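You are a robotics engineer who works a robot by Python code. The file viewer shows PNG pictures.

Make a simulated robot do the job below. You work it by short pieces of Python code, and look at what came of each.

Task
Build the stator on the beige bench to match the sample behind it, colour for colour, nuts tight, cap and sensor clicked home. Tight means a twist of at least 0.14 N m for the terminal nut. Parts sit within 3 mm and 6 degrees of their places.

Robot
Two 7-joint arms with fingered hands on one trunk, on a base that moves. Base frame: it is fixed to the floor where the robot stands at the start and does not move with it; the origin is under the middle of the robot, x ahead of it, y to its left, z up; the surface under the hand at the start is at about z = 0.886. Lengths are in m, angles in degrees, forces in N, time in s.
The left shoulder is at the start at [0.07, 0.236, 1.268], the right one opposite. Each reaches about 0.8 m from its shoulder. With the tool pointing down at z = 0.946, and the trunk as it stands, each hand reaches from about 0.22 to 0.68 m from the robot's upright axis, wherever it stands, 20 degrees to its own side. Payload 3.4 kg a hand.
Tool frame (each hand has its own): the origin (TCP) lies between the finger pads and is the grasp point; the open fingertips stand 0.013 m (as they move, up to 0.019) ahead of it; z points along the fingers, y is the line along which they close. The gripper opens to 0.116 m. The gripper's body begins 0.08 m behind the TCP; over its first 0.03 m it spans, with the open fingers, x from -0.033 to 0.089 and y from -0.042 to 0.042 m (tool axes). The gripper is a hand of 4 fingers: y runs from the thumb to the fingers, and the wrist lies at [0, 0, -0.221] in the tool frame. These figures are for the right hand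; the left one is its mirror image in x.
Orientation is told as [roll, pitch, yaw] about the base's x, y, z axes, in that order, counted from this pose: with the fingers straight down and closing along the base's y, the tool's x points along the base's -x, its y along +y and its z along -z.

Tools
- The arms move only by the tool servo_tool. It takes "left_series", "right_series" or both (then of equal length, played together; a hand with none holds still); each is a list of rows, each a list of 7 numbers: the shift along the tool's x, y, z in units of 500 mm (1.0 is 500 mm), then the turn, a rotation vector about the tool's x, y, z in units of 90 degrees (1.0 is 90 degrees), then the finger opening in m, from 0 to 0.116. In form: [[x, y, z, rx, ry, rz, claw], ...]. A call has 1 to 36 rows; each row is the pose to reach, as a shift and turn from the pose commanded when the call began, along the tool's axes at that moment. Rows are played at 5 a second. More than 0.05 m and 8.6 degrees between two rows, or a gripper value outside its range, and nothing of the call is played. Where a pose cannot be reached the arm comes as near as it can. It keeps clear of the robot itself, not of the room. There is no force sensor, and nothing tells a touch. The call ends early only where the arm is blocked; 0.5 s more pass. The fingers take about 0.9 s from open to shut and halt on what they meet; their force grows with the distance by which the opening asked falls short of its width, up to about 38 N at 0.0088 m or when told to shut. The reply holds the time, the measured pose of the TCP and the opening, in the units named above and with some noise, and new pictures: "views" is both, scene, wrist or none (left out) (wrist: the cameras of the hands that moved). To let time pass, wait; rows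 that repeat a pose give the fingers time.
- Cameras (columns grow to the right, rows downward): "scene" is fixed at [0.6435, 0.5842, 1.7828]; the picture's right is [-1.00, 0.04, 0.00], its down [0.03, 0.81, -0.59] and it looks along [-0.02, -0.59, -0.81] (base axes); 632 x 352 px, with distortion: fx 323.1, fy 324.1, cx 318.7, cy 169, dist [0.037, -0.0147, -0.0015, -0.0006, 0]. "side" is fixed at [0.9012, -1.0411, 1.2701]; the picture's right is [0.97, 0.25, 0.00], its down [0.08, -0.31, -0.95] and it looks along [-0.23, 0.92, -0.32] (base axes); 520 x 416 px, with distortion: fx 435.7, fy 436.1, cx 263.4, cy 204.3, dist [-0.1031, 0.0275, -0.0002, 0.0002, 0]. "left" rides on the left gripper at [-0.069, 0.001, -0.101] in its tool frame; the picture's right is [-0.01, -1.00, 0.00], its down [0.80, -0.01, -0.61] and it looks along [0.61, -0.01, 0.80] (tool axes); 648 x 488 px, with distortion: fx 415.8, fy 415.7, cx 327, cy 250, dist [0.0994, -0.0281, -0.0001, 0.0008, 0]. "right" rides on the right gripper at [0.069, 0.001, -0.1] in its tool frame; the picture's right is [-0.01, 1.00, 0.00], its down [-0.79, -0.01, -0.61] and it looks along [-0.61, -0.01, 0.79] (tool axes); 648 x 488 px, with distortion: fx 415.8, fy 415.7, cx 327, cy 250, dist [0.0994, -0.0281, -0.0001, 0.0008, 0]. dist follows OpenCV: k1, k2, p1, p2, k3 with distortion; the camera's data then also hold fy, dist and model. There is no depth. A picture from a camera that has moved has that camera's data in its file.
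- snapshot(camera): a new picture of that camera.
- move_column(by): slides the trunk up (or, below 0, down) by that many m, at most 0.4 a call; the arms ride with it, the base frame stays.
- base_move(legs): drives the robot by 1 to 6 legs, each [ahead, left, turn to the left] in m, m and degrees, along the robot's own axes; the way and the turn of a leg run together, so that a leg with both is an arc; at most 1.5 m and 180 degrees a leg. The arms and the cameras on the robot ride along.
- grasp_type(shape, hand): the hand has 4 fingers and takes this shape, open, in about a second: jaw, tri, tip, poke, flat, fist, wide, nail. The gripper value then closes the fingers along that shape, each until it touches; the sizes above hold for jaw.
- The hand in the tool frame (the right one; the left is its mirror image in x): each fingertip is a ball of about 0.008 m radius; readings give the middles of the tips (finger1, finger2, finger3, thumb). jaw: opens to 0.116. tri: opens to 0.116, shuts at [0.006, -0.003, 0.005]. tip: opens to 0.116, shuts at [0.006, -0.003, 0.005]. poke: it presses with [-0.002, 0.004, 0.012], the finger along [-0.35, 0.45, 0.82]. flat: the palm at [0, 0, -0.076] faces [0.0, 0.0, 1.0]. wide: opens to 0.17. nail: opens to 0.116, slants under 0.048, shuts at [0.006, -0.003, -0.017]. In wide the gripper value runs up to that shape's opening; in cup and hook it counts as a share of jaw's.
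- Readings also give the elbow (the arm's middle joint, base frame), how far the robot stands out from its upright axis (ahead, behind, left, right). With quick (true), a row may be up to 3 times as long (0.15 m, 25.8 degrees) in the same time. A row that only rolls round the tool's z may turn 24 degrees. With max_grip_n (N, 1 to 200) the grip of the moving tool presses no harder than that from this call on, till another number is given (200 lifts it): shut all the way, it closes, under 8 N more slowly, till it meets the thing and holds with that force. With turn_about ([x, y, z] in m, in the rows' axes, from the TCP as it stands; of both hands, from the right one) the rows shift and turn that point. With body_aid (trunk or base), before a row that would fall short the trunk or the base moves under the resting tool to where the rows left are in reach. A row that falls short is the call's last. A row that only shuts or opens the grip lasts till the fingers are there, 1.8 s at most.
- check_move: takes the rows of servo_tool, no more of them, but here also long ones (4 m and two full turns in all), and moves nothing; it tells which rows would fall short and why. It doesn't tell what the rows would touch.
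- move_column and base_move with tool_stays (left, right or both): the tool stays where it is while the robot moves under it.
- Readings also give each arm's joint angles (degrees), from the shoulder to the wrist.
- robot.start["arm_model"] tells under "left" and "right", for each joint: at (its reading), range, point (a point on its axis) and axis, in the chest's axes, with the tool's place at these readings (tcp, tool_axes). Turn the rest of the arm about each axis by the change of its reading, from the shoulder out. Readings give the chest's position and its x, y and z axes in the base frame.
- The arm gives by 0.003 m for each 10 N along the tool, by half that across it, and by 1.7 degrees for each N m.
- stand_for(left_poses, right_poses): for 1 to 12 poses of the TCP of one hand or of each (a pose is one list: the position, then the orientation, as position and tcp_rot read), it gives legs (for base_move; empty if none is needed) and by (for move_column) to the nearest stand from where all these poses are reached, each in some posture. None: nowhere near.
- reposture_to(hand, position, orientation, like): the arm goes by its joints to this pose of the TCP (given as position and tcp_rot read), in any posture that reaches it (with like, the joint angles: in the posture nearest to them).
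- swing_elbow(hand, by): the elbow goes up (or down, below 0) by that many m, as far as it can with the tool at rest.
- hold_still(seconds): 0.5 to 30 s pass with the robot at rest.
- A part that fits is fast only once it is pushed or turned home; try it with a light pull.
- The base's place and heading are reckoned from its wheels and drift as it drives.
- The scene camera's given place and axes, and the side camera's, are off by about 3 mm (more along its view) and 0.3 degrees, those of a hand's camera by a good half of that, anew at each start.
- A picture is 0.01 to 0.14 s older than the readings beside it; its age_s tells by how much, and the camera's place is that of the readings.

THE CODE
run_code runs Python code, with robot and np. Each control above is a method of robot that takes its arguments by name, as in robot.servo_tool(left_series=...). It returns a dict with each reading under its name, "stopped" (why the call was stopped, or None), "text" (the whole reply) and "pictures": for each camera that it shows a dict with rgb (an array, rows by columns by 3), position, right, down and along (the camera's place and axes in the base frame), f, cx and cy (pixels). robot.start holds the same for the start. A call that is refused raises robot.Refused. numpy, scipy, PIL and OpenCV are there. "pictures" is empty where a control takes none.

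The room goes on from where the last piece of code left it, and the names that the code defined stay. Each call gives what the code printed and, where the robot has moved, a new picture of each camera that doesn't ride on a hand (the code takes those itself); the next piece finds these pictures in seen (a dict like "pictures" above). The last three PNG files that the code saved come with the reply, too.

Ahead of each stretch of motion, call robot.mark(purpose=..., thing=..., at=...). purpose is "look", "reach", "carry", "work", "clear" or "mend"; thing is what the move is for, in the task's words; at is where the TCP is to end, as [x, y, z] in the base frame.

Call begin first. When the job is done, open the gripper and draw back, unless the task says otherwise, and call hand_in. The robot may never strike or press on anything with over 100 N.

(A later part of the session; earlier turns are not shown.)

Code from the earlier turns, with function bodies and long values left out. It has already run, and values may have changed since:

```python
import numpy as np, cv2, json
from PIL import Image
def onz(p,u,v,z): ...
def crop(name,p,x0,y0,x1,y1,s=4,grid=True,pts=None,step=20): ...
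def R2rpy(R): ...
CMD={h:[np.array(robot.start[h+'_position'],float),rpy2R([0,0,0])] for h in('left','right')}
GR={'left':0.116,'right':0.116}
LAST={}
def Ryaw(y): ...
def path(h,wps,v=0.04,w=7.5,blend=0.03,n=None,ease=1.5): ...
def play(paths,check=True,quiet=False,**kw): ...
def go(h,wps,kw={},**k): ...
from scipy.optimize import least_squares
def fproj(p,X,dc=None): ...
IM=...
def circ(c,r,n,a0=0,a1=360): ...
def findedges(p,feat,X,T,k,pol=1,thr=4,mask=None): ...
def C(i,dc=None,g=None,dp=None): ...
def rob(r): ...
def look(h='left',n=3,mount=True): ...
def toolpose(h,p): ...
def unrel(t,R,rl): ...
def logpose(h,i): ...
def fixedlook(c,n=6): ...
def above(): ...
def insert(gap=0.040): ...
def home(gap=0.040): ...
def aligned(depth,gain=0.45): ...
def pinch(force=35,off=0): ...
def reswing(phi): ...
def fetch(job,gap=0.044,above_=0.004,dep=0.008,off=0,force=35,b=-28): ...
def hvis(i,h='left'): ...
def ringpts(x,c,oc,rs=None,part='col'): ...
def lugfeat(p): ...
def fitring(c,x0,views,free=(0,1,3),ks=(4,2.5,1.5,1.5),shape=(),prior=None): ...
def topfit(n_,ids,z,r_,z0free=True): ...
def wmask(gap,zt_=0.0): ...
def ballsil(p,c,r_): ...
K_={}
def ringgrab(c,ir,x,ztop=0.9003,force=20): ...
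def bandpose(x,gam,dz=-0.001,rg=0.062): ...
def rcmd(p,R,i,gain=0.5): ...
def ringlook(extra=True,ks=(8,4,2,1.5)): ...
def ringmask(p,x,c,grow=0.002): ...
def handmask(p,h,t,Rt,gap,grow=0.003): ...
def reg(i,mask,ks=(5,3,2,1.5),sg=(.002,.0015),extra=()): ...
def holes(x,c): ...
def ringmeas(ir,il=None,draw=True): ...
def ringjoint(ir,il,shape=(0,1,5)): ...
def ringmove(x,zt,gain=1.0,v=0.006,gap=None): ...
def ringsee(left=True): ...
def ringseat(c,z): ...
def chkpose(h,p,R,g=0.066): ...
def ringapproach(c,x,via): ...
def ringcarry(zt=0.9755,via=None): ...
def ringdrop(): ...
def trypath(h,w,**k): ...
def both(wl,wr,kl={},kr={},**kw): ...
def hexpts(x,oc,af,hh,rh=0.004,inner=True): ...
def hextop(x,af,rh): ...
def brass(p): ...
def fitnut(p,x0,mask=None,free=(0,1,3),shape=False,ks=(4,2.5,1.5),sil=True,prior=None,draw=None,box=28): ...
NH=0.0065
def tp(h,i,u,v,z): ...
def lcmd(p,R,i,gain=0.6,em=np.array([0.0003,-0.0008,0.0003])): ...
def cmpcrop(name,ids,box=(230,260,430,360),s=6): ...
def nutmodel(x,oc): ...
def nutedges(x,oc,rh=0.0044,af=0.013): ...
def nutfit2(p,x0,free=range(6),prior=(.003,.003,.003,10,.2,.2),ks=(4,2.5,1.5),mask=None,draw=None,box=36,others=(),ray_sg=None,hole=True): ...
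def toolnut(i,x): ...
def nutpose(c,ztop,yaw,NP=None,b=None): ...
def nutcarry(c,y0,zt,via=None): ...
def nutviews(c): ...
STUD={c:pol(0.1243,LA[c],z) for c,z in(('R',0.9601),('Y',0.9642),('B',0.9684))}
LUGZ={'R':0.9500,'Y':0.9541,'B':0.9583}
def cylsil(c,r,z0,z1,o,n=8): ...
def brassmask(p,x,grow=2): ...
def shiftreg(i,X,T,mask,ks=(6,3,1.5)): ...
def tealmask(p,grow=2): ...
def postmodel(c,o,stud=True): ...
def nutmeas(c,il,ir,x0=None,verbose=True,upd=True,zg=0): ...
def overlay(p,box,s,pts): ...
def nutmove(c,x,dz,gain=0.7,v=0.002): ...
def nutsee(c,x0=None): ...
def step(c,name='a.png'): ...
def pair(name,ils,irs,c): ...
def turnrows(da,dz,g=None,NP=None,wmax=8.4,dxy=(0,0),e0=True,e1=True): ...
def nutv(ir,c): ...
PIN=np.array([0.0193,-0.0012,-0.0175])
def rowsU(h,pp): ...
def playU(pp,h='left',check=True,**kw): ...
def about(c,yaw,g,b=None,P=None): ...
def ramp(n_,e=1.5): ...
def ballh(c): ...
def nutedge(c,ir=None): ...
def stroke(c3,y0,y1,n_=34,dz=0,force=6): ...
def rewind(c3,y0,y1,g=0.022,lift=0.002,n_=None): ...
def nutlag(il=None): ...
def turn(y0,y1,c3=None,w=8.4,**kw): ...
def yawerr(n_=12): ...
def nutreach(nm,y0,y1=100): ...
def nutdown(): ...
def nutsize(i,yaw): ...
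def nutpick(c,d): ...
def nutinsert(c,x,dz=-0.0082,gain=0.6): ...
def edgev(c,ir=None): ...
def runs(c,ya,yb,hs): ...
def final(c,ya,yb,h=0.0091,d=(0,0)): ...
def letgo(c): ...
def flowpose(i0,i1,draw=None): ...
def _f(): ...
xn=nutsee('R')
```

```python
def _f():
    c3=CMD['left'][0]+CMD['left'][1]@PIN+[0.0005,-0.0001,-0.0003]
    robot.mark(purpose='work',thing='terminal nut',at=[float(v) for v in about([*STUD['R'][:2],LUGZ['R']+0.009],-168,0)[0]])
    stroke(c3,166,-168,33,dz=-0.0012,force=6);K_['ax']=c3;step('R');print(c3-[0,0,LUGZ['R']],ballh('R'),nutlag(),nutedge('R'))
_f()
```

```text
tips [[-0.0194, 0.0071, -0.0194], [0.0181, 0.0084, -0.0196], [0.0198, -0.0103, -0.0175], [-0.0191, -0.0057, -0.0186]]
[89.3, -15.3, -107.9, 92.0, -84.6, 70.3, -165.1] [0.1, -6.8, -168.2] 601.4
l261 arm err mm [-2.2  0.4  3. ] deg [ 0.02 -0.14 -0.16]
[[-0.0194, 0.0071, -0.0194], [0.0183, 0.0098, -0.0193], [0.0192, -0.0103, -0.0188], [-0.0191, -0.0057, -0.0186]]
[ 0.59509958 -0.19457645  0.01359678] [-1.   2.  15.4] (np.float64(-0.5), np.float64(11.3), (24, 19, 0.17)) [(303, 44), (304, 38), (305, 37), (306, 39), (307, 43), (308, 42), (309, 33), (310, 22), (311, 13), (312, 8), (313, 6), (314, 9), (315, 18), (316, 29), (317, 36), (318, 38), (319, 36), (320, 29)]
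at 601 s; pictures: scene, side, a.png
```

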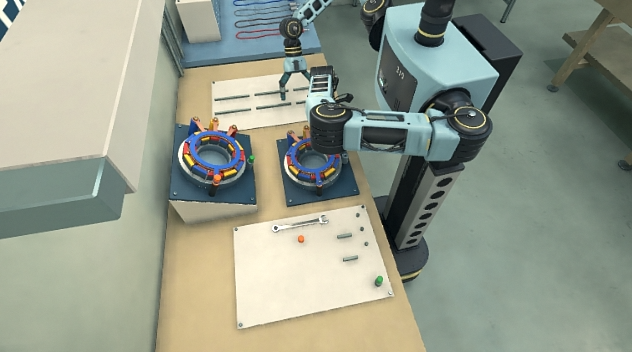

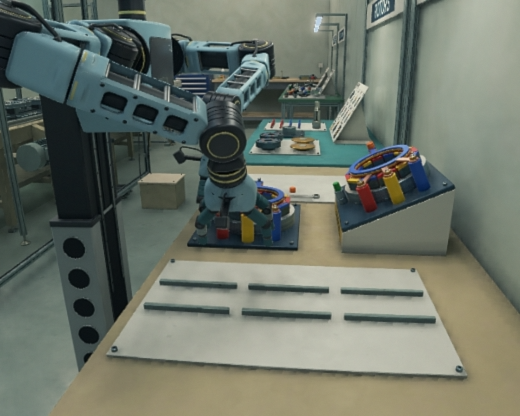

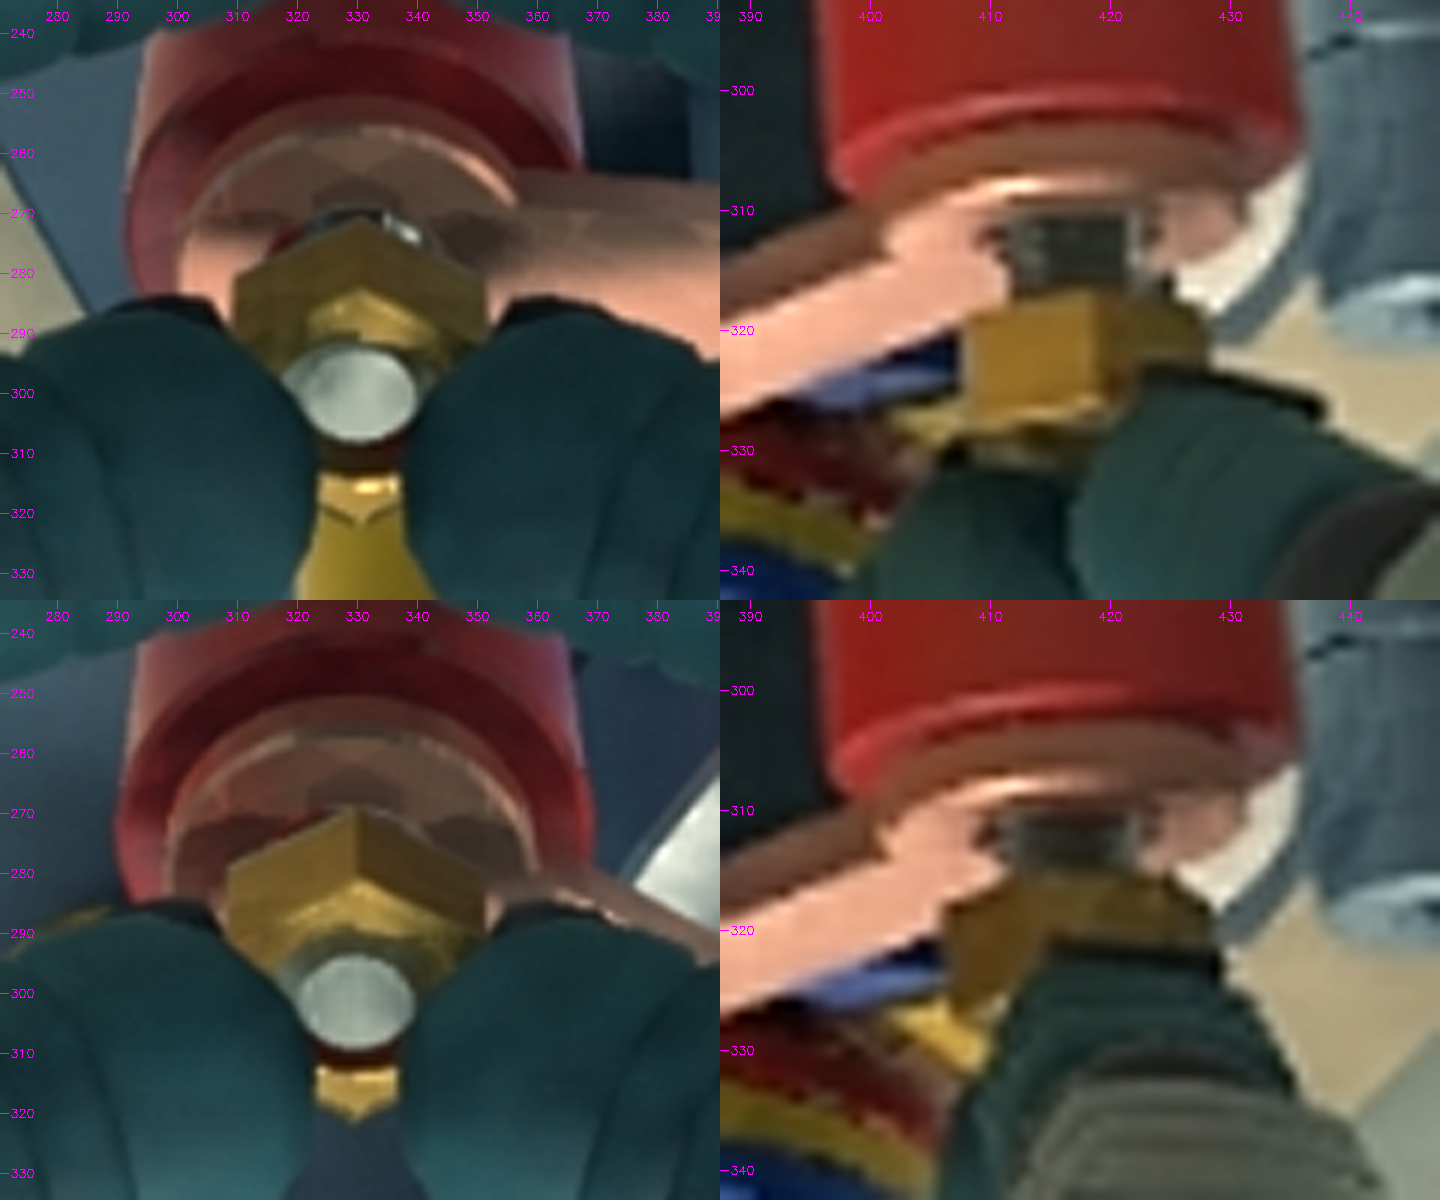

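```python
K_['ax']=K_['ax']+[0.0002,-0.0006,0]
runs('R',132,-168,(0.0119,0.0109,0.0099))
```

```text
tips [[-0.0193, 0.0068, -0.0196], [0.0185, 0.0084, -0.0183], [0.0183, -0.0109, -0.0179], [-0.0186, -0.0062, -0.0191]]
[89.3, -15.6, -108.0, 91.7, -84.3, 70.3, -165.1] [0.0, -6.8, -168.1] 615.1
l266 arm err mm [-2.4 -1.2  2.4] deg [ 0.06 -0.14 -0.11]
[[-0.0193, 0.0068, -0.0196], [0.0185, 0.0084, -0.0183], [0.0189, -0.0106, -0.0182], [-0.0186, -0.0062, -0.0191]]
== [-1.3 -0.4 15.5] [-1.  -0.1 13.3] edge 314.35 (np.float64(-4.4), np.float64(7.4), (11, 8, 0.34))
tips [[-0.0192, 0.0078, -0.0183], [0.0188, 0.0094, -0.0186], [0.0195, -0.0111, -0.0196], [-0.0191, -0.0059, -0.0182]]
[89.1, -15.7, -108.9, 91.5, -84.6, 69.4, -165.3] [0.1, -6.8, -168.3] 628.7
l271 arm err mm [-2.4 -2.1  3.5] deg [-0.15 -0.22 -0.27]
[[-0.0188, 0.0054, -0.0193], [0.0188, 0.0094, -0.0186], [0.0195, -0.0111, -0.0196], [-0.0185, -0.0056, -0.0194]]
== [-2.1  1.5 12.3] [-1.1 -1.  13.5] edge 312.75 (np.float64(0.6), np.float64(12.3), (13, 13, 0.08))
tips [[-0.0185, 0.0068, -0.0176], [0.0186, 0.0087, -0.0192], [0.0191, -0.0107, -0.0177], [-0.0188, -0.0067, -0.0181]]
[88.3, -15.4, -108.2, 91.5, -85.3, 70.1, -164.9] [0.0, -7.0, -167.9] 642.4
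l276 arm err mm [-2.2 -1.8  2.9] deg [-0.06 -0.12  0.14]
[[-0.0185, 0.0068, -0.0176], [0.0187, 0.0089, -0.0174], [0.0191, -0.0107, -0.0177], [-0.0188, -0.0067, -0.0181]]
== [-1.5 -0.2 11.6] [-0.8 -0.6 11.9] edge 315.0 (np.float64(-0.1), np.float64(12.0), (17, 15, 0.13))
at 642 s; pictures: scene, side, a.png
```

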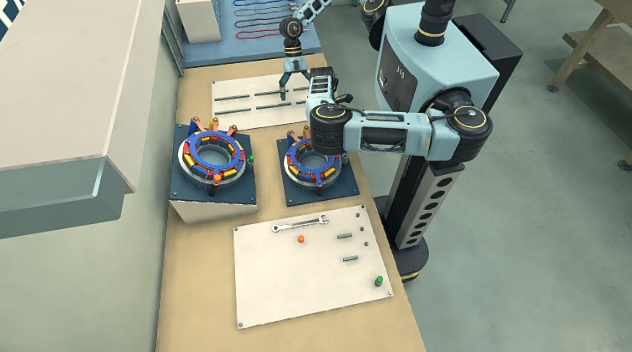

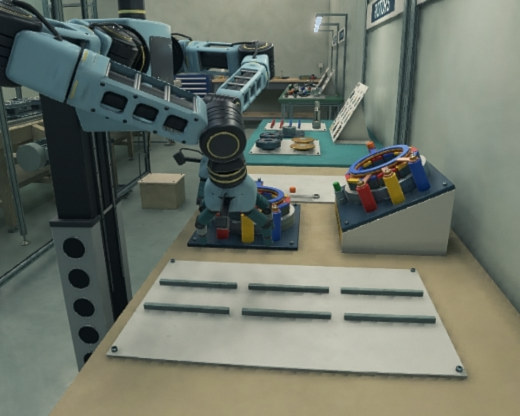

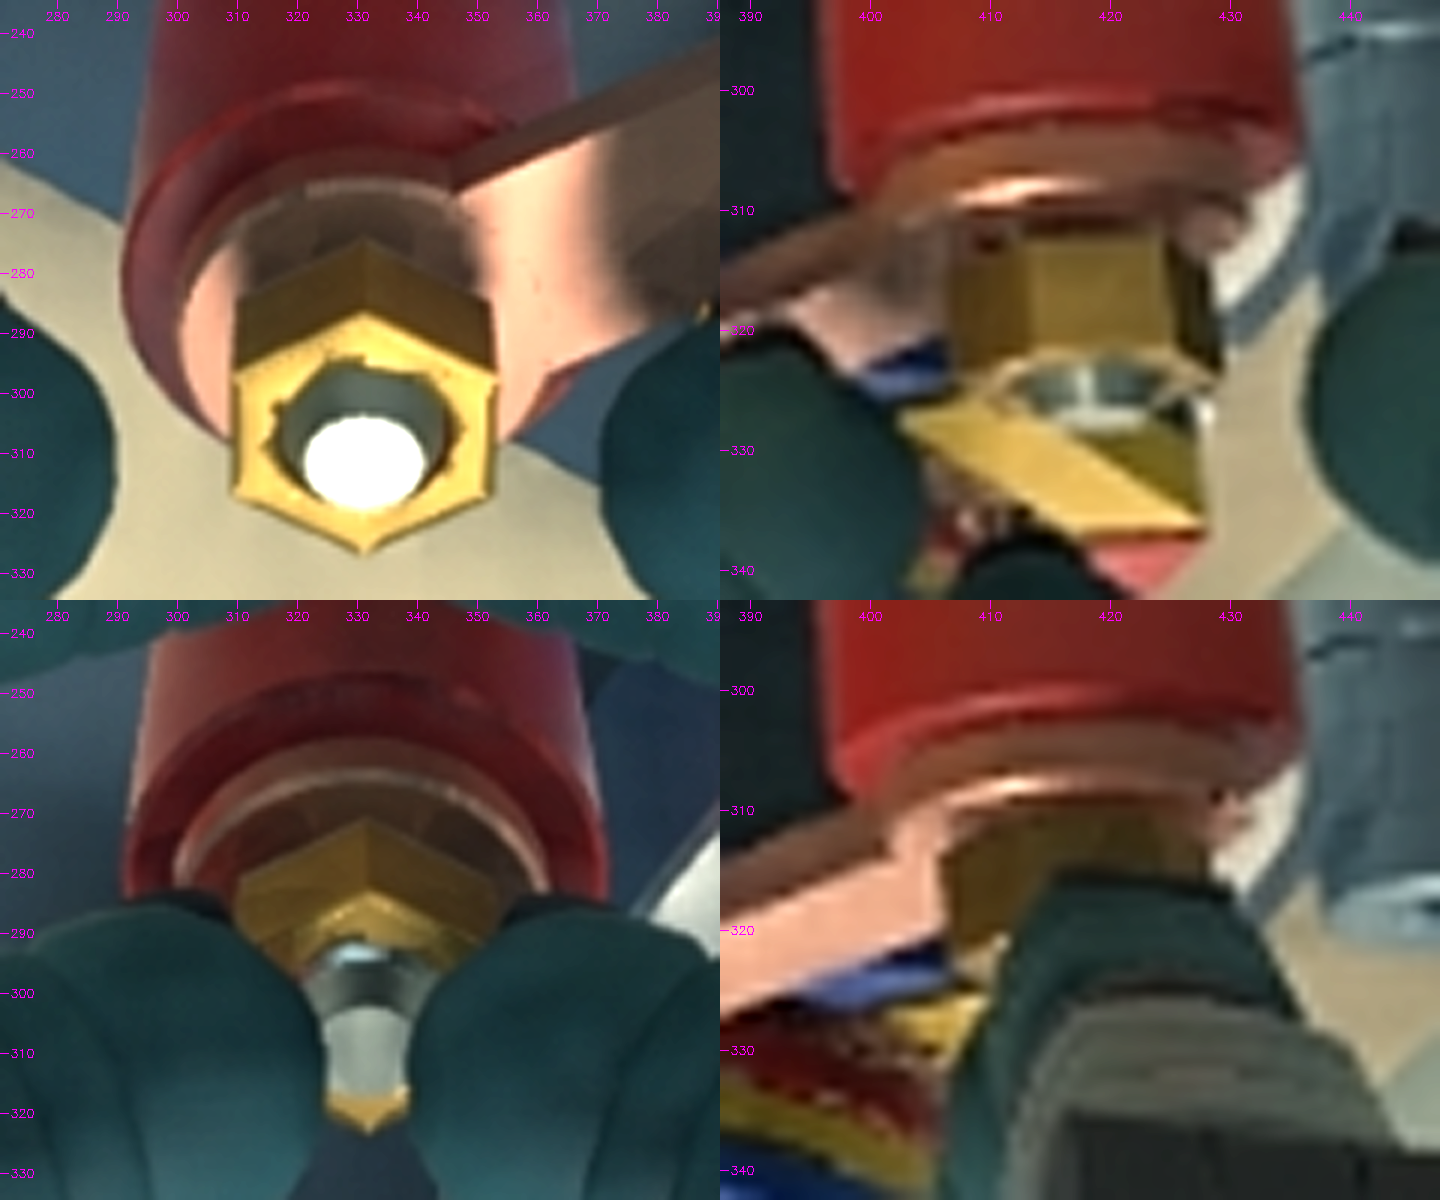

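```python
final('R',132,-168,h=0.0088,d=(0.0002,0.0))
```

```text
[ 1.   1.5 11.1]
tips [[-0.0188, 0.0066, -0.0173], [0.0192, 0.009, -0.0192], [0.0179, -0.0099, -0.019], [-0.0187, -0.006, -0.0184]]
[92.4, -15.8, -110.8, 94.3, -95.8, 64.7, -28.2] [-0.3, -7.0, -38.1] 653.6
l281 arm err mm [-2.5 -1.8  2.6] deg [-0.18  0.19 -0.05]
[[-0.0184, 0.006, -0.0198], [0.0188, 0.0094, -0.0178], [0.0193, -0.0101, -0.0184], [-0.0184, -0.0051, -0.0185]]
[-0.9 -0.6 10.9] (np.float64(0.2), np.float64(22.2), (14, 14, 0.05))
l283 arm err mm [-3.3 -1.4  3.1] deg [-0.14 -0.29  0.34]
[[-0.019, 0.005, -0.0195], [0.0188, 0.0094, -0.0178], [0.018, -0.011, -0.017], [-0.0192, -0.0036, -0.0195]]
[-1.8 -0.2 11.5] (np.float64(14.9), np.float64(27.3), (19, 16, 0.31)) [88.5, -15.5, -108.4, 91.7, -85.4, 69.9, -164.4]
at 657 s; pictures: scene, side, a.png
```

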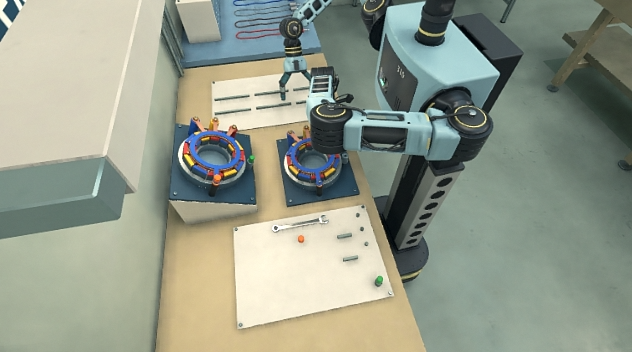

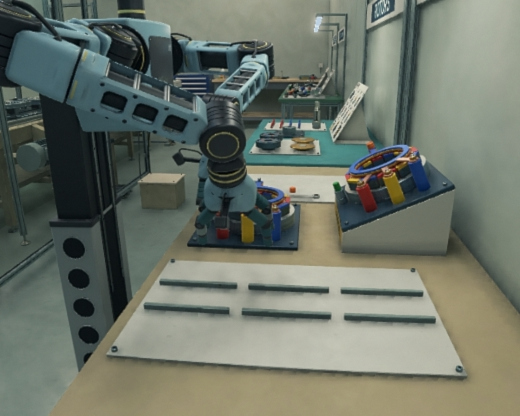

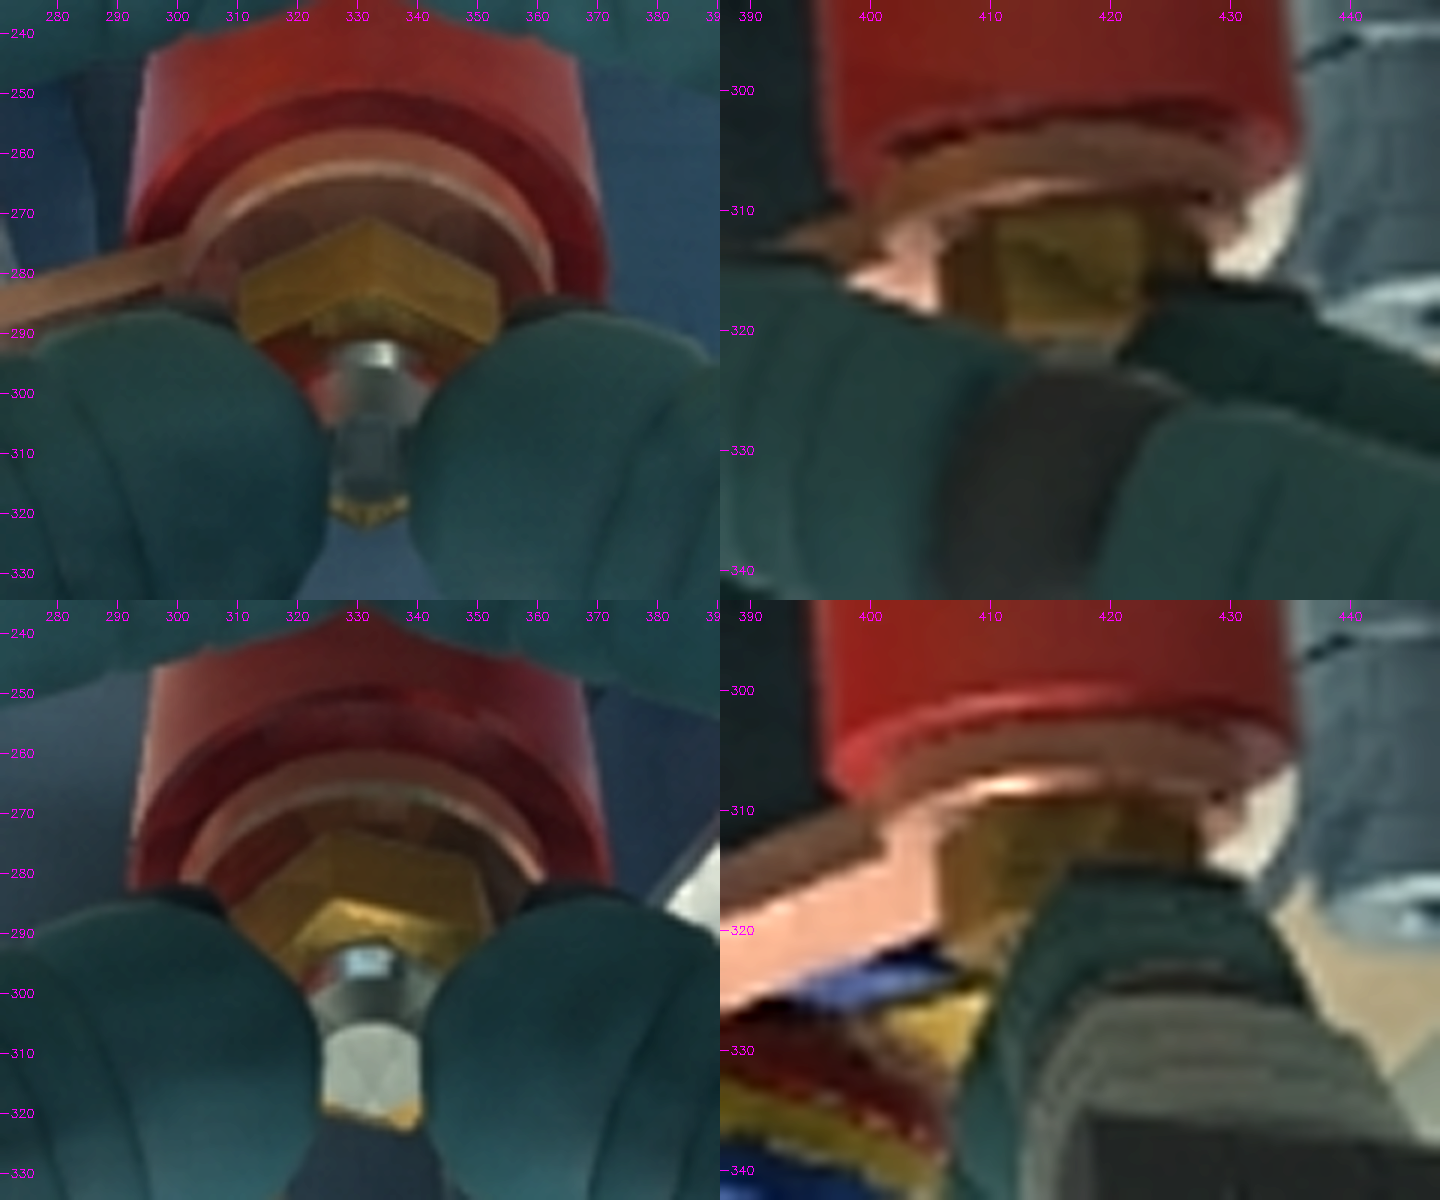

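```python
letgo('R')
```

```text
l286 arm err mm [-0.9 -0.7  2.5] deg [-0.06 -0.33 -0.23]
[[-0.0189, 0.0197, -0.0176], [0.0184, 0.0198, -0.0172], [0.0193, -0.0203, -0.0167], [-0.0192, -0.0197, -0.0164]]
encoders [ 0.08 -0.04 -0.58] [ 2.4  0.7 -0.6] flow (array([ 0.07,  0.25, -0.27]), array([ 2.26,  0.28, -2.39]), 14, np.float64(0.12)) [ 0.6  0.3 11. ]
[ 0.5937 -0.1958  0.9563 29.9681  0.      0.    ] (54, 51, 0.17) lag 18.2
at 659 s; pictures: scene, side, a.png
```

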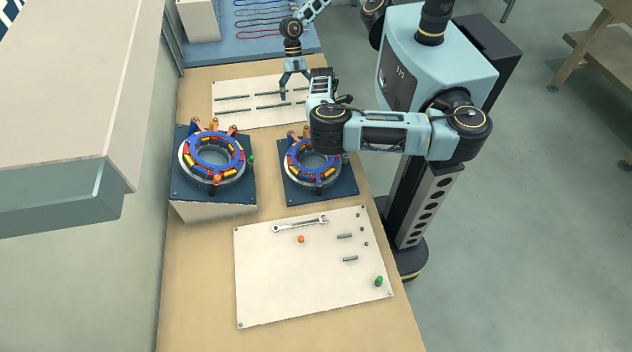

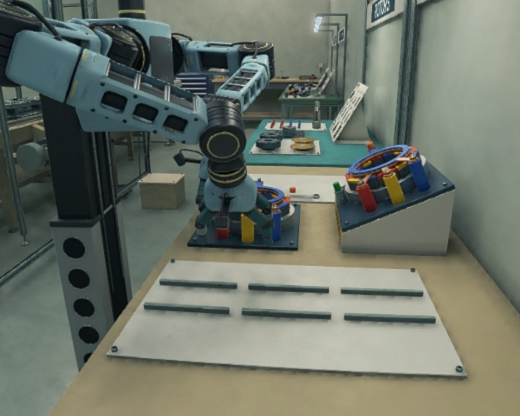

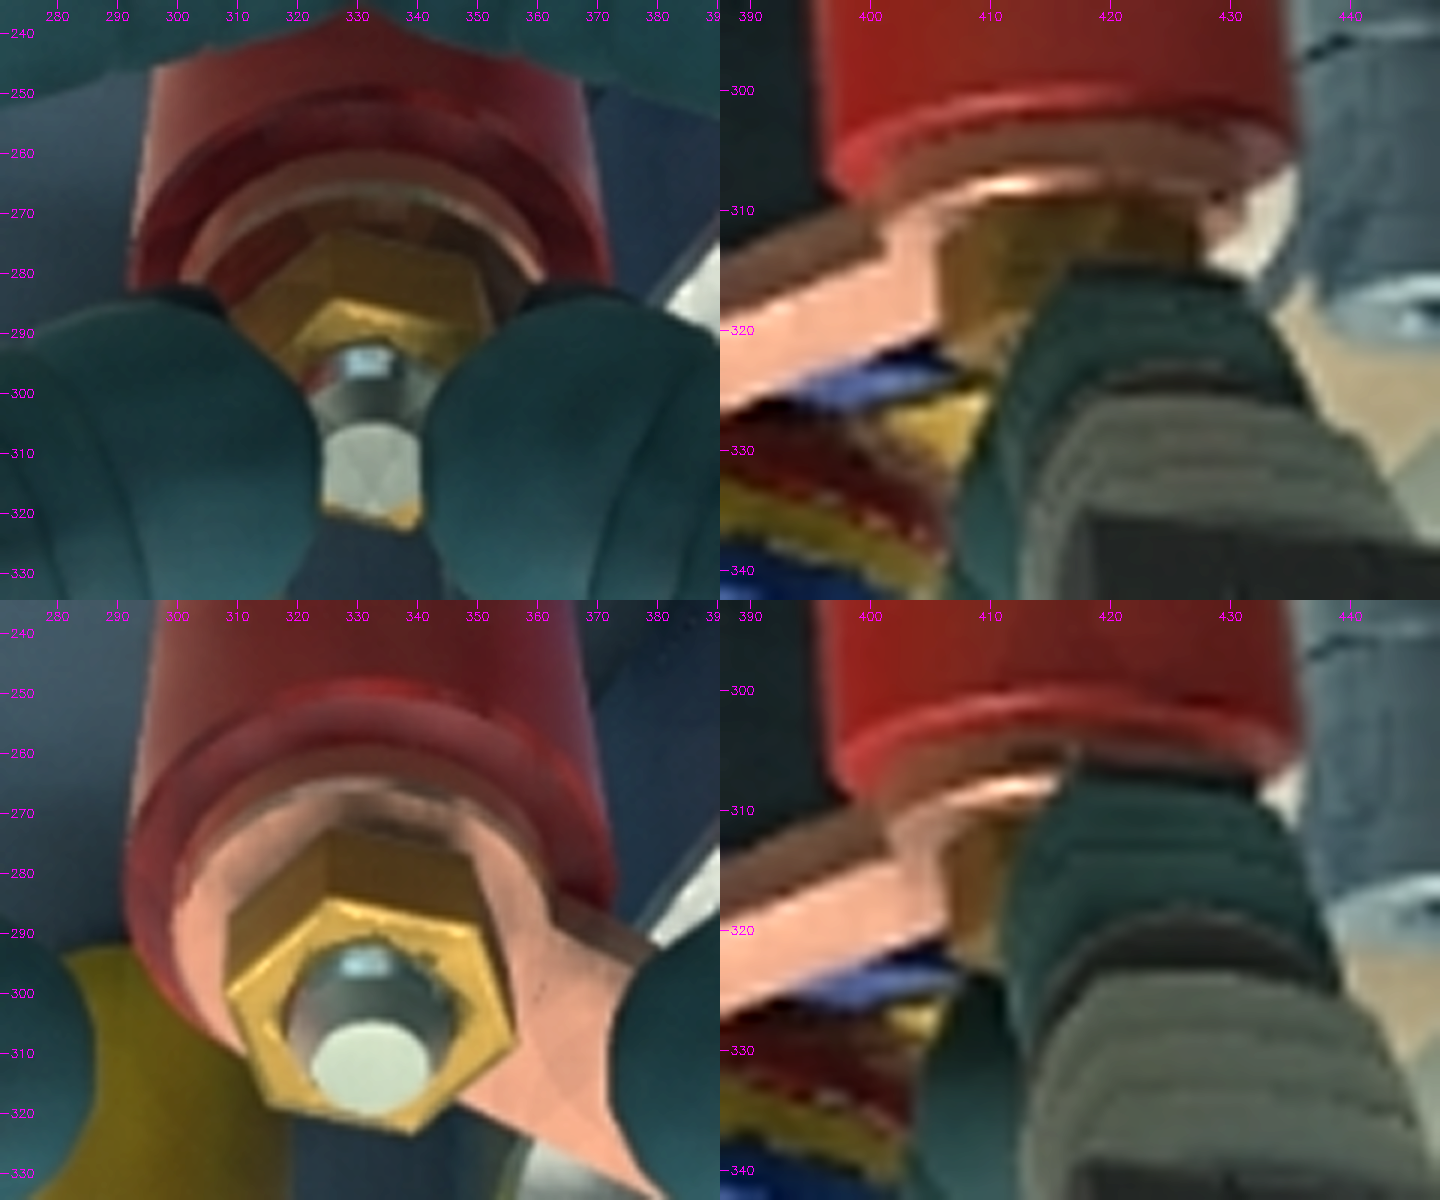

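```python
CAP=np.array([0.6802,0.1861,0.9013]);PINP=np.array([0.6184,0.0316,0.970])
def _f():
    n=CAP;y0=-168;y1=145
    robot.mark(purpose='reach',thing='cap',at=[float(v) for v in about([n[0],n[1],n[2]+0.005],y1,0,-7)[0]])
    c0=CMD['left'][0]+CMD['left'][1]@PIN;W=[]
    for cc,f,v in(([c0[0],c0[1],1.0],0.0,0.02),([0.63,-0.04,1.015],0.42,0.04),([0.665,0.12,1.0],0.82,0.04),([n[0],n[1],0.96],0.98,0.035),([n[0],n[1],0.935],1,0.02)):
        p,Rk,_=about(cc,y0+(y1-y0)*f,0,-7);W.append((p,Rk,0.023,v))
    pp=path('left',W,w=12.5,blend=0.04,ease=2)
    r=playU(pp,quick=True);print(len(pp),r['left_joint angles'])
    il=look('left',4);logpose('left',il);K_['il']=il;p=C(il)
    u,v=fproj(p,CAP)[0].astype(int);crop('a.png',p,u-45,v-55,u+45,v+35,10,pts=fproj(p,circ(CAP,0.0075,16)[0]),step=10)
    Image.fromarray(p['rgb']).save('b.png')
_f()
```

```text
30 [98.7, 46.5, -125.7, 108.0, -91.6, 67.0, 102.2]
l288 arm err mm [-1.7  0.2 -1.2] deg [-0.14  0.14 -0.13]
at 665 s; pictures: scene, side, a.png, b.png
```

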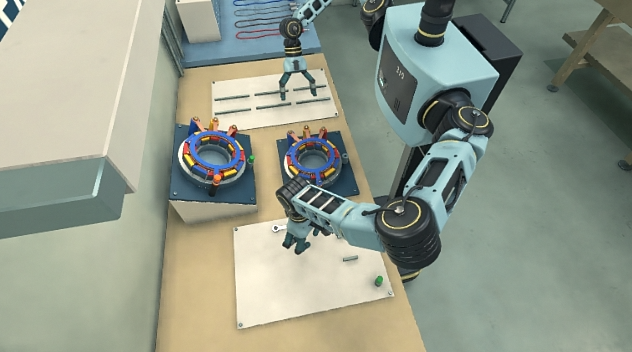

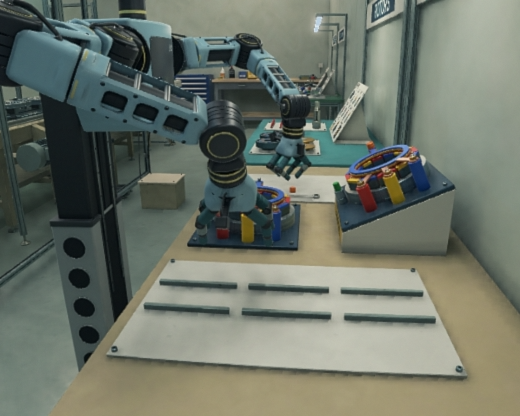

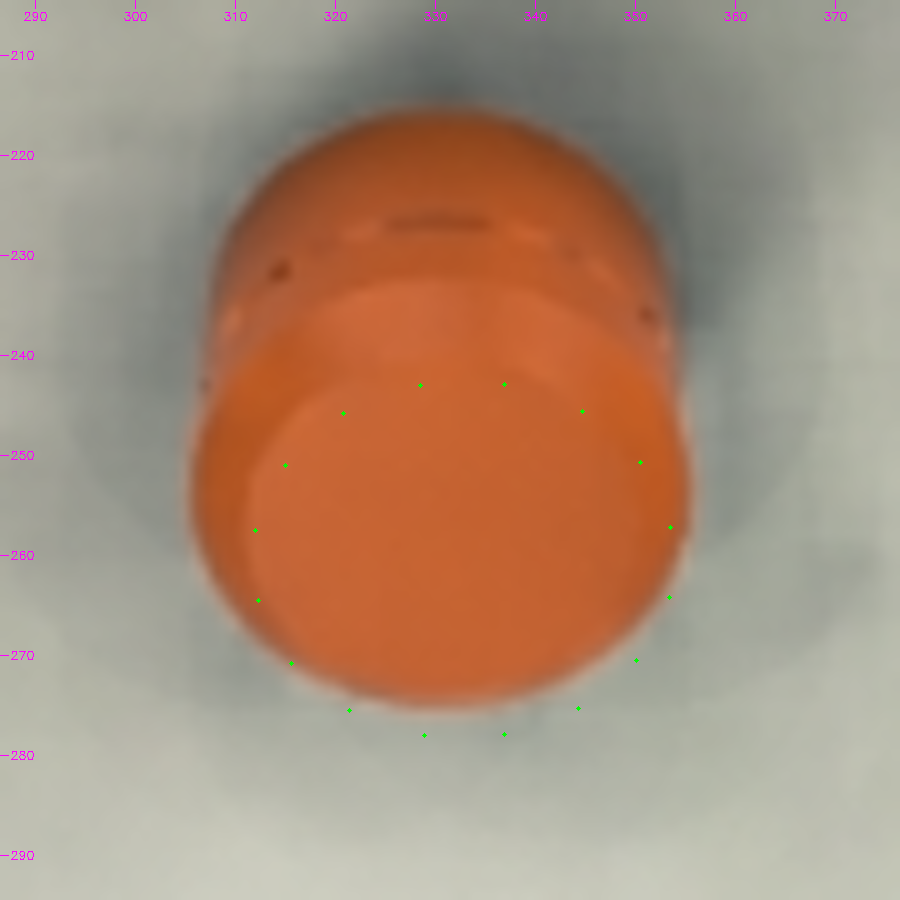

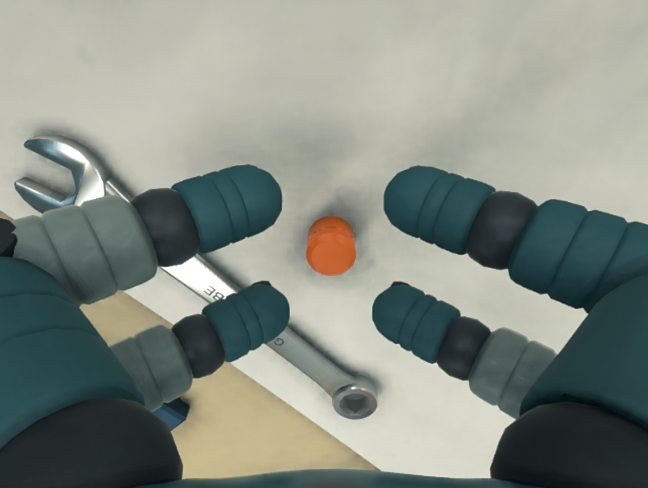

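```python
def orange(p):
    im=p['rgb'].astype(float);return im[...,0]-0.5*(im[...,1]+im[...,2])
def _f():
    p=C(K_['il']);o=p['position'];t,Rt=toolpose('left',IM[K_['il']][1])
    base=[(309,229),(313,222.5),(320,217.3),(330.5,215),(341,217.3),(348,222.5),(352,229)]
    sh=[(305.7,254),(306.8,247),(312,239.7),(320,234.3),(330.5,232.3),(341,234.5),(349,240),(354.3,247),(355.5,254)]
    top=[(311.2,257),(313.5,250),(320,243.7),(331,241),(341,243.3),(348,249),(350.8,257),(330.5,275.3),(321,273.4),(340,273.4)]
    def res(x):
        cx,cy,r,z1,rt,z2=x;out=[]
        for L,z,rr in((base,0.8865,r),(sh,z1,r),(top,z2,rt)):
            out+=[np.linalg.norm(onz(p,u,v,z)[:2]-[cx,cy])-rr for u,v in L]
        return np.array(out)*1000
    s=least_squares(res,[0.68,0.186,0.009,0.9,0.007,0.902],x_scale=0.001);print(s.x.round(4),np.abs(s.fun).max())
    K_['cap']=s.x;x=s.x
    X=np.concatenate([circ([x[0],x[1],0.8865],x[2],24)[0],circ([x[0],x[1],x[3]],x[2],24)[0],circ([x[0],x[1],x[5]],x[4],24)[0]])
    crop('a.png',p,286,205,376,295,10,pts=fproj(p,X),step=10)
    ir=look('right',6);pr=C(ir);u,v=fproj(pr,PINP)[0].astype(int);crop('b.png',pr,u-50,v-40,u+50,v+30,10,step=10,pts=fproj(pr,np.array([PINP,[x[0],x[1],x[5]]])))
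    sd=fixedlook('side',8);ps=C(sd);u,v=fproj(ps,CAP)[0].astype(int);crop('c.png',ps,u-20,v-20,u+20,v+20,20,step=10,pts=fproj(ps,np.array([[x[0],x[1],0.8865],[x[0],x[1],x[5]]])))
_f()
```

```text
[0.678  0.1866 0.0088 0.9002 0.007  0.9032] 0.19298220688501994
at 665 s; pictures: a.png, b.png, c.png
```

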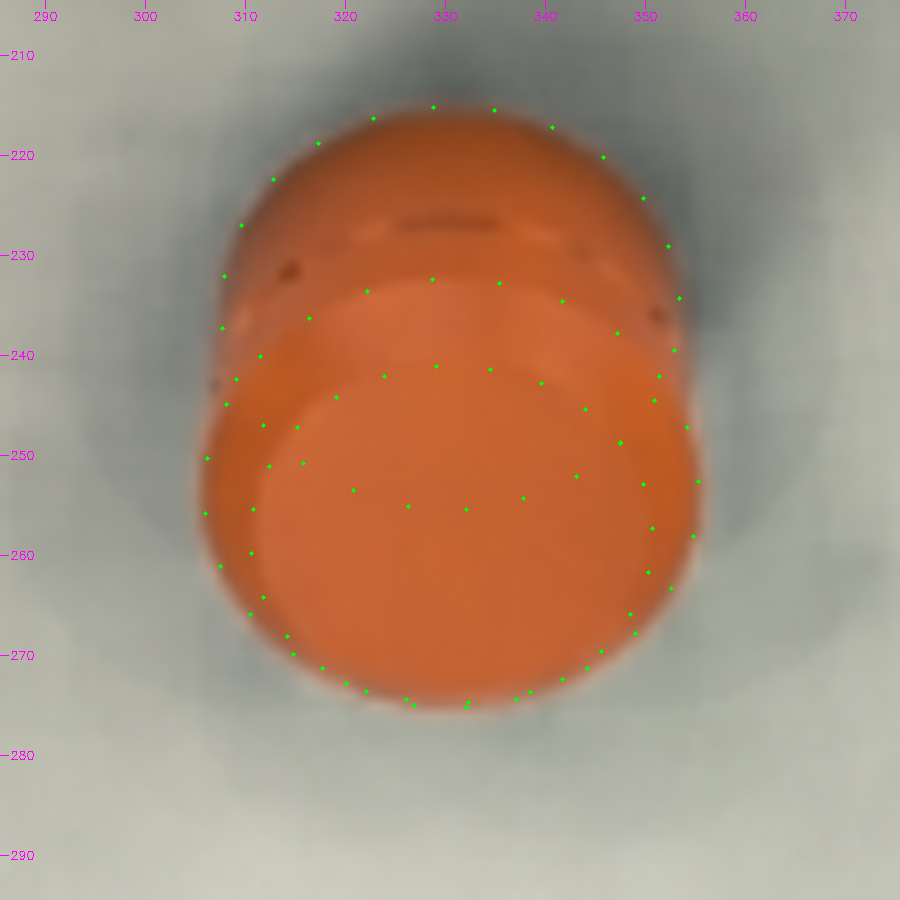

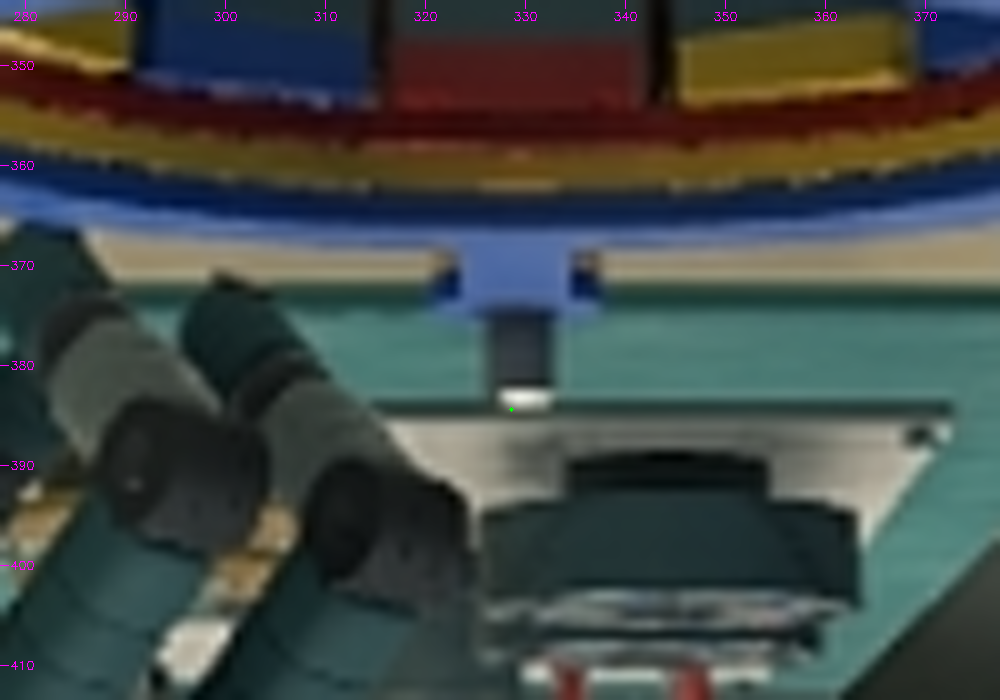

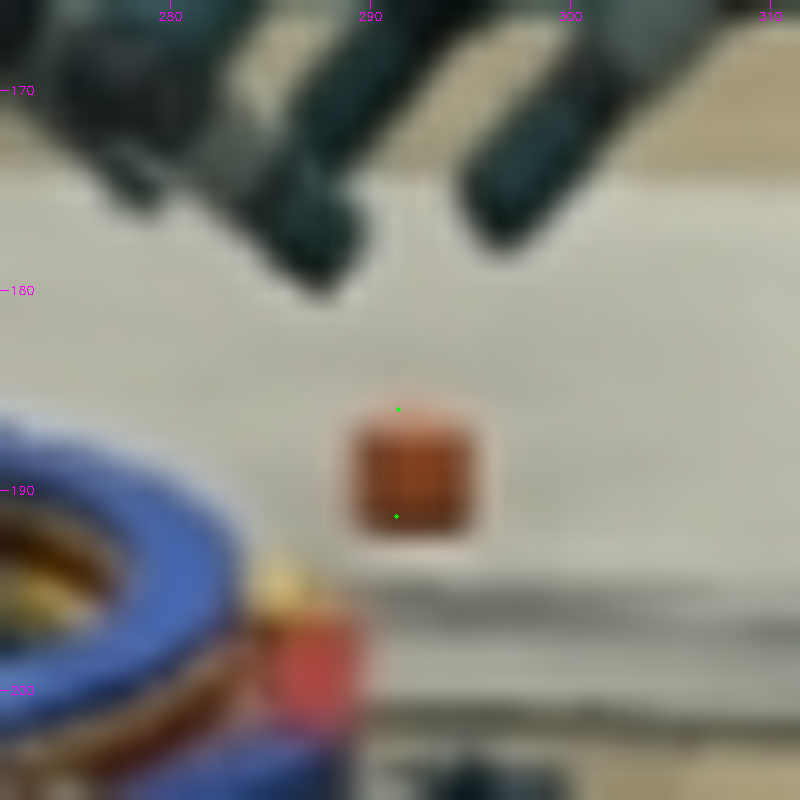

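```python
CS=dict(r=0.0088,h1=0.0137,rt=0.0070,h=0.0167)
def lathe(prof,c,ax,o,n=60):
    """outline of a convex body of revolution; prof: (r,z) from the top centre c along ax"""
    ax=ax/np.linalg.norm(ax);e1=np.cross([0,1,0],ax);e1/=np.linalg.norm(e1);e2=np.cross(ax,e1);a=np.linspace(0,2*np.pi,n,endpoint=False)
    return np.concatenate([c+ax*z+r*(np.cos(a)[:,None]*e1+np.sin(a)[:,None]*e2) for r,z in prof])
def outline(p,X,m=70):
    uv=fproj(p,X);hh=cv2.convexHull(uv.astype(np.float32),returnPoints=False)[:,0];P=X[hh];U=uv[hh];L=np.linalg.norm(np.roll(U,-1,0)-U,axis=1);c=np.concatenate([[0],np.cumsum(L)])
    s=np.linspace(0,c[-1],m,endpoint=False);j=np.searchsorted(c,s,side='right')-1;f=(s-c[j])/L[j]
    return hh[j],hh[(j+1)%len(hh)],f
def lathefit(prof,views,x0,free=(0,1,2),prior=(.004,.004,.004,.15,.15),ks=(6,3,1.5),thr=8,extra=()):
    x=np.array(x0,float);free=list(free);ax=lambda x:np.array([x[3],x[4],1.0])
    for k in ks:
        ob=[]
        for p,f,m in views:
            X=lathe(prof,x[:3],ax(x),None);a,b,w=outline(p,X);Q=X[a]*(1-w[:,None])+X[b]*w[:,None];T=X[b]-X[a];T/=np.linalg.norm(T,axis=1)[:,None]
            idx,q,nn=findedges(p,f,Q,T,k,0,thr,m);ob.append((p,a[idx],b[idx],w[idx],q[idx],nn[idx]))
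        def mk(y): z=x.copy();z[free]=y;return z
        def raw(y):
            z=mk(y);X=lathe(prof,z[:3],ax(z),None);return np.concatenate([((fproj(p,X[a]*(1-w[:,None])+X[b]*w[:,None])-q)*nn).sum(1) for p,a,b,w,q,nn in ob if len(a)])
        s=least_squares(lambda y:np.concatenate([rob(raw(y)/0.4),(y-np.array(x0)[free])/np.array(prior)[free]]),x[free],x_scale=np.array([.001,.001,.001,.05,.05])[free]);r=raw(s.x);x=mk(s.x)
    return x,(len(r),int((np.abs(r)<0.7).sum()),round(float(np.median(np.abs(r))),2))
def lathepts(prof,p,x,m=50):
    X=lathe(prof,x[:3],np.array([x[3],x[4],1.0]),None);a,b,w=outline(p,X,m);return fproj(p,X[a]*(1-w[:,None])+X[b]*w[:,None])
CPROF=[(0.0070,0),(0.0088,-0.003),(0.0088,-0.0167)]
def _f():
    il=K_['il'];p=C(il);x=K_['cap']
    xc,q=lathefit(CPROF,[(p,orange(p),None)],[x[0],x[1],x[5],0,0],free=(0,1));print(xc.round(4),q)
    print(lathefit(CPROF,[(p,orange(p),None)],xc))
    pl,Rl,_=about(xc[:3],145,0,-7,P=np.array([0.0192,-0.0011,-0.0140]));pl,Rl=lcmd(pl,Rl,il,0.5,np.array([-0.0008,-0.0008,0.0005]))
    go('left',[(pl+[0,0,0.010],Rl,None,0.02),(pl,Rl,None,0.004)],blend=0.003,kw=dict(quiet=True))
    i2=look('left',4);t,Rt=logpose('left',i2);K_['il']=i2;p=C(i2)
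    for fr in((0,1),(0,1,2)):
        x2,q=lathefit(CPROF,[(p,orange(p),tealmask(p,2))],xc,free=fr);print(x2.round(4),q,((x2[:3]-t)@Rt).round(4))
    K_['capx']=x2;crop('a.png',p,260,235,400,345,8,pts=lathepts(CPROF,p,x2),step=10)
_f()
```

```text
[0.6782 0.1865 0.9032 0.     0.    ] (70, 70, 0.12)
(array([0.67835936, 0.18642034, 0.90276585, 0.        , 0.        ]), (70, 70, 0.13))
l291 arm err mm [-1.8 -0.2  1.1] deg [-0.3   0.28 -0.38]
[0.6787 0.1871 0.9032 0.     0.    ] (70, 58, 0.27) [ 0.02   -0.0021 -0.0126]
[0.6788 0.187  0.903  0.     0.    ] (70, 59, 0.28) [ 0.0201 -0.0021 -0.0125]
at 666 s; pictures: scene, side, a.png
```

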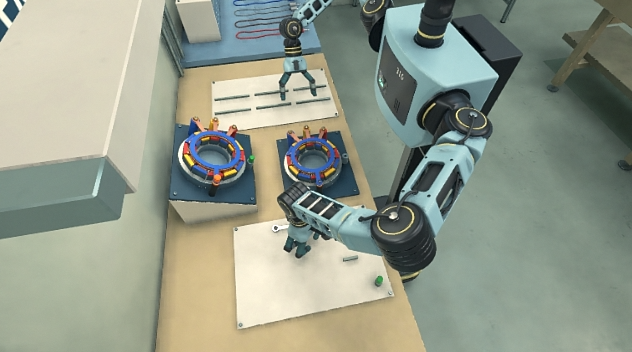

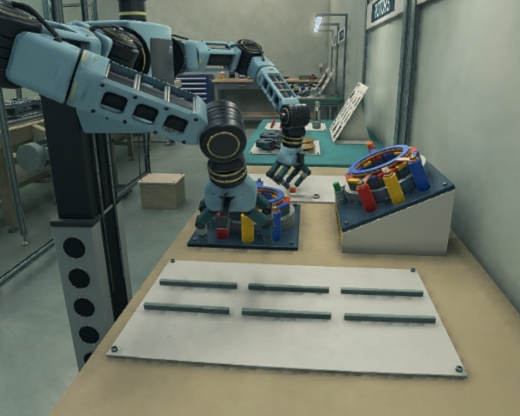

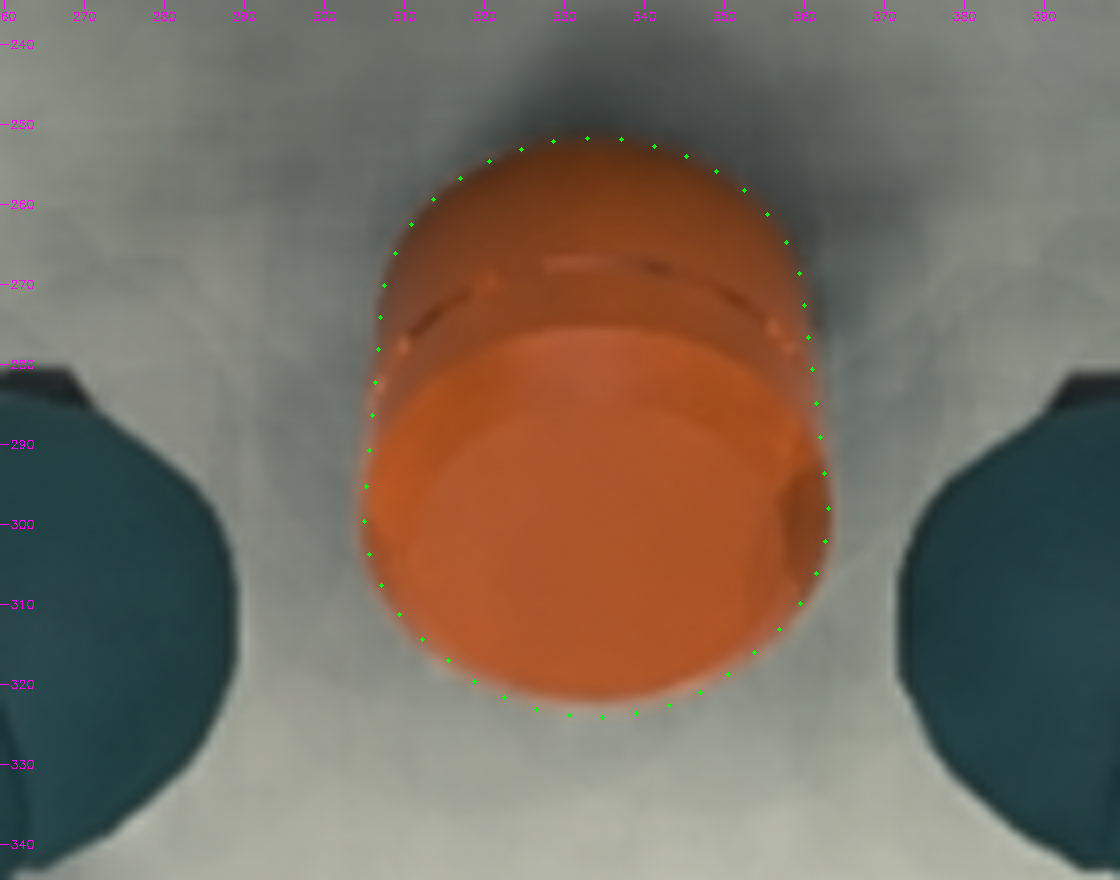

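```python
def _f():
    A=C('l288');B=C('l291')
    oa=dict(base=[(309,229),(313,222.5),(320,217.3),(330.5,215),(341,217.3),(348,222.5),(352,229)],sh=[(305.7,254),(306.8,247),(312,239.7),(320,234.3),(330.5,232.3),(341,234.5),(349,240),(354.3,247),(355.5,254)],top=[(311.2,257),(313.5,250),(320,243.7),(331,241),(341,243.3),(348,249),(350.8,257),(330.5,275.3),(321,273.4),(340,273.4)])
    ob=dict(base=[(309,266),(313.5,259.5),(321,254.3),(333.5,251.3),(345,254),(352.5,259),(357.8,265)],sh=[(304.4,299),(306.5,290.5),(313,282.5),(322,277),(334,275),(346,277.3),(355,283),(363.3,299)],top=[(310.7,303),(314,294.5),(322,287.6),(334,284.7),(346,288),(334,322.3),(323,320),(345,320)])
    def res(x):
        r,h1,rt,h=x[:4];out=[]
        for p,o,c in((A,oa,x[4:7]),(B,ob,x[7:10])):
            for k,z,rr in(('base',0,r),('sh',h1,r),('top',h,rt)): out+=[np.linalg.norm(onz(p,u,v,c[2]+z)[:2]-c[:2])-rr for u,v in o[k]]
        return np.concatenate([np.array(out)/0.00012,(x[[6,9]]-0.8865)/0.001])
    s=least_squares(res,[0.009,0.013,0.007,0.016,0.678,0.1866,0.8865,0.678,0.1866,0.8865],x_scale=0.001);x=s.x;print(x.round(4),np.abs(s.fun).max())
    t,Rt=toolpose('left',IM['l291'][1]);print(((x[7:10]+[0,0,x[3]]-t)@Rt).round(4),((x[7:10]+[0,0,x[1]]-t)@Rt).round(4))
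    for u,v in((268,280.7),(393,281)): print(tp('left','l291',u,v,-0.0085).round(4))
_f()
```

```text
[0.0088 0.0136 0.007  0.0162 0.6777 0.1869 0.8876 0.6792 0.1867 0.8854] 1.665455800393493
[ 0.0207 -0.0021 -0.0111] [ 0.0211 -0.0021 -0.0086]
[ 0.0139  0.0175 -0.0085]
[ 0.0135 -0.0194 -0.0085]
at 666 s; pictures: none, as the robot has not moved
```

```python
CPROF=[(0.0070,0),(0.0088,-0.0026),(0.0088,-0.0162)]
def _f():
    Rl=CMD['left'][1];pl=CMD['left'][0]+Ryaw(R2rpy(Rl)[2])@np.array([0.0009,-0.0010,0.0026]);g=GR['left']
    play({'left':[(pl,Rl,g),(pl,Rl,g),(pl,Rl,0.0),(pl,Rl,0.0)]},check=False,quiet=True,max_grip_n=5);print(LAST['left_fingertips'])
    i2=look('left',4);t,Rt=logpose('left',i2);K_['il']=i2;p=C(i2)
    x2,q=lathefit(CPROF,[(p,orange(p),tealmask(p,2))],K_['capx'],free=(0,1));print(x2.round(4),q,((x2[:3]-t)@Rt).round(4))
    K_['capx']=x2;crop('a.png',p,270,235,390,345,9,pts=lathepts(CPROF,p,x2),step=10)
_f()
```

```text
[[-0.0198, 0.0074, -0.0179], [0.0188, 0.0121, -0.0175], [0.0184, -0.0115, -0.0178], [-0.0194, -0.0061, -0.0176]]
l292 arm err mm [-1.7 -0.8  2.4] deg [-0.33  0.24 -0.32]
[0.679  0.1861 0.903  0.     0.    ] (44, 41, 0.14) [ 0.0193 -0.0009 -0.0137]
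at 669 s; pictures: scene, side, a.png
```

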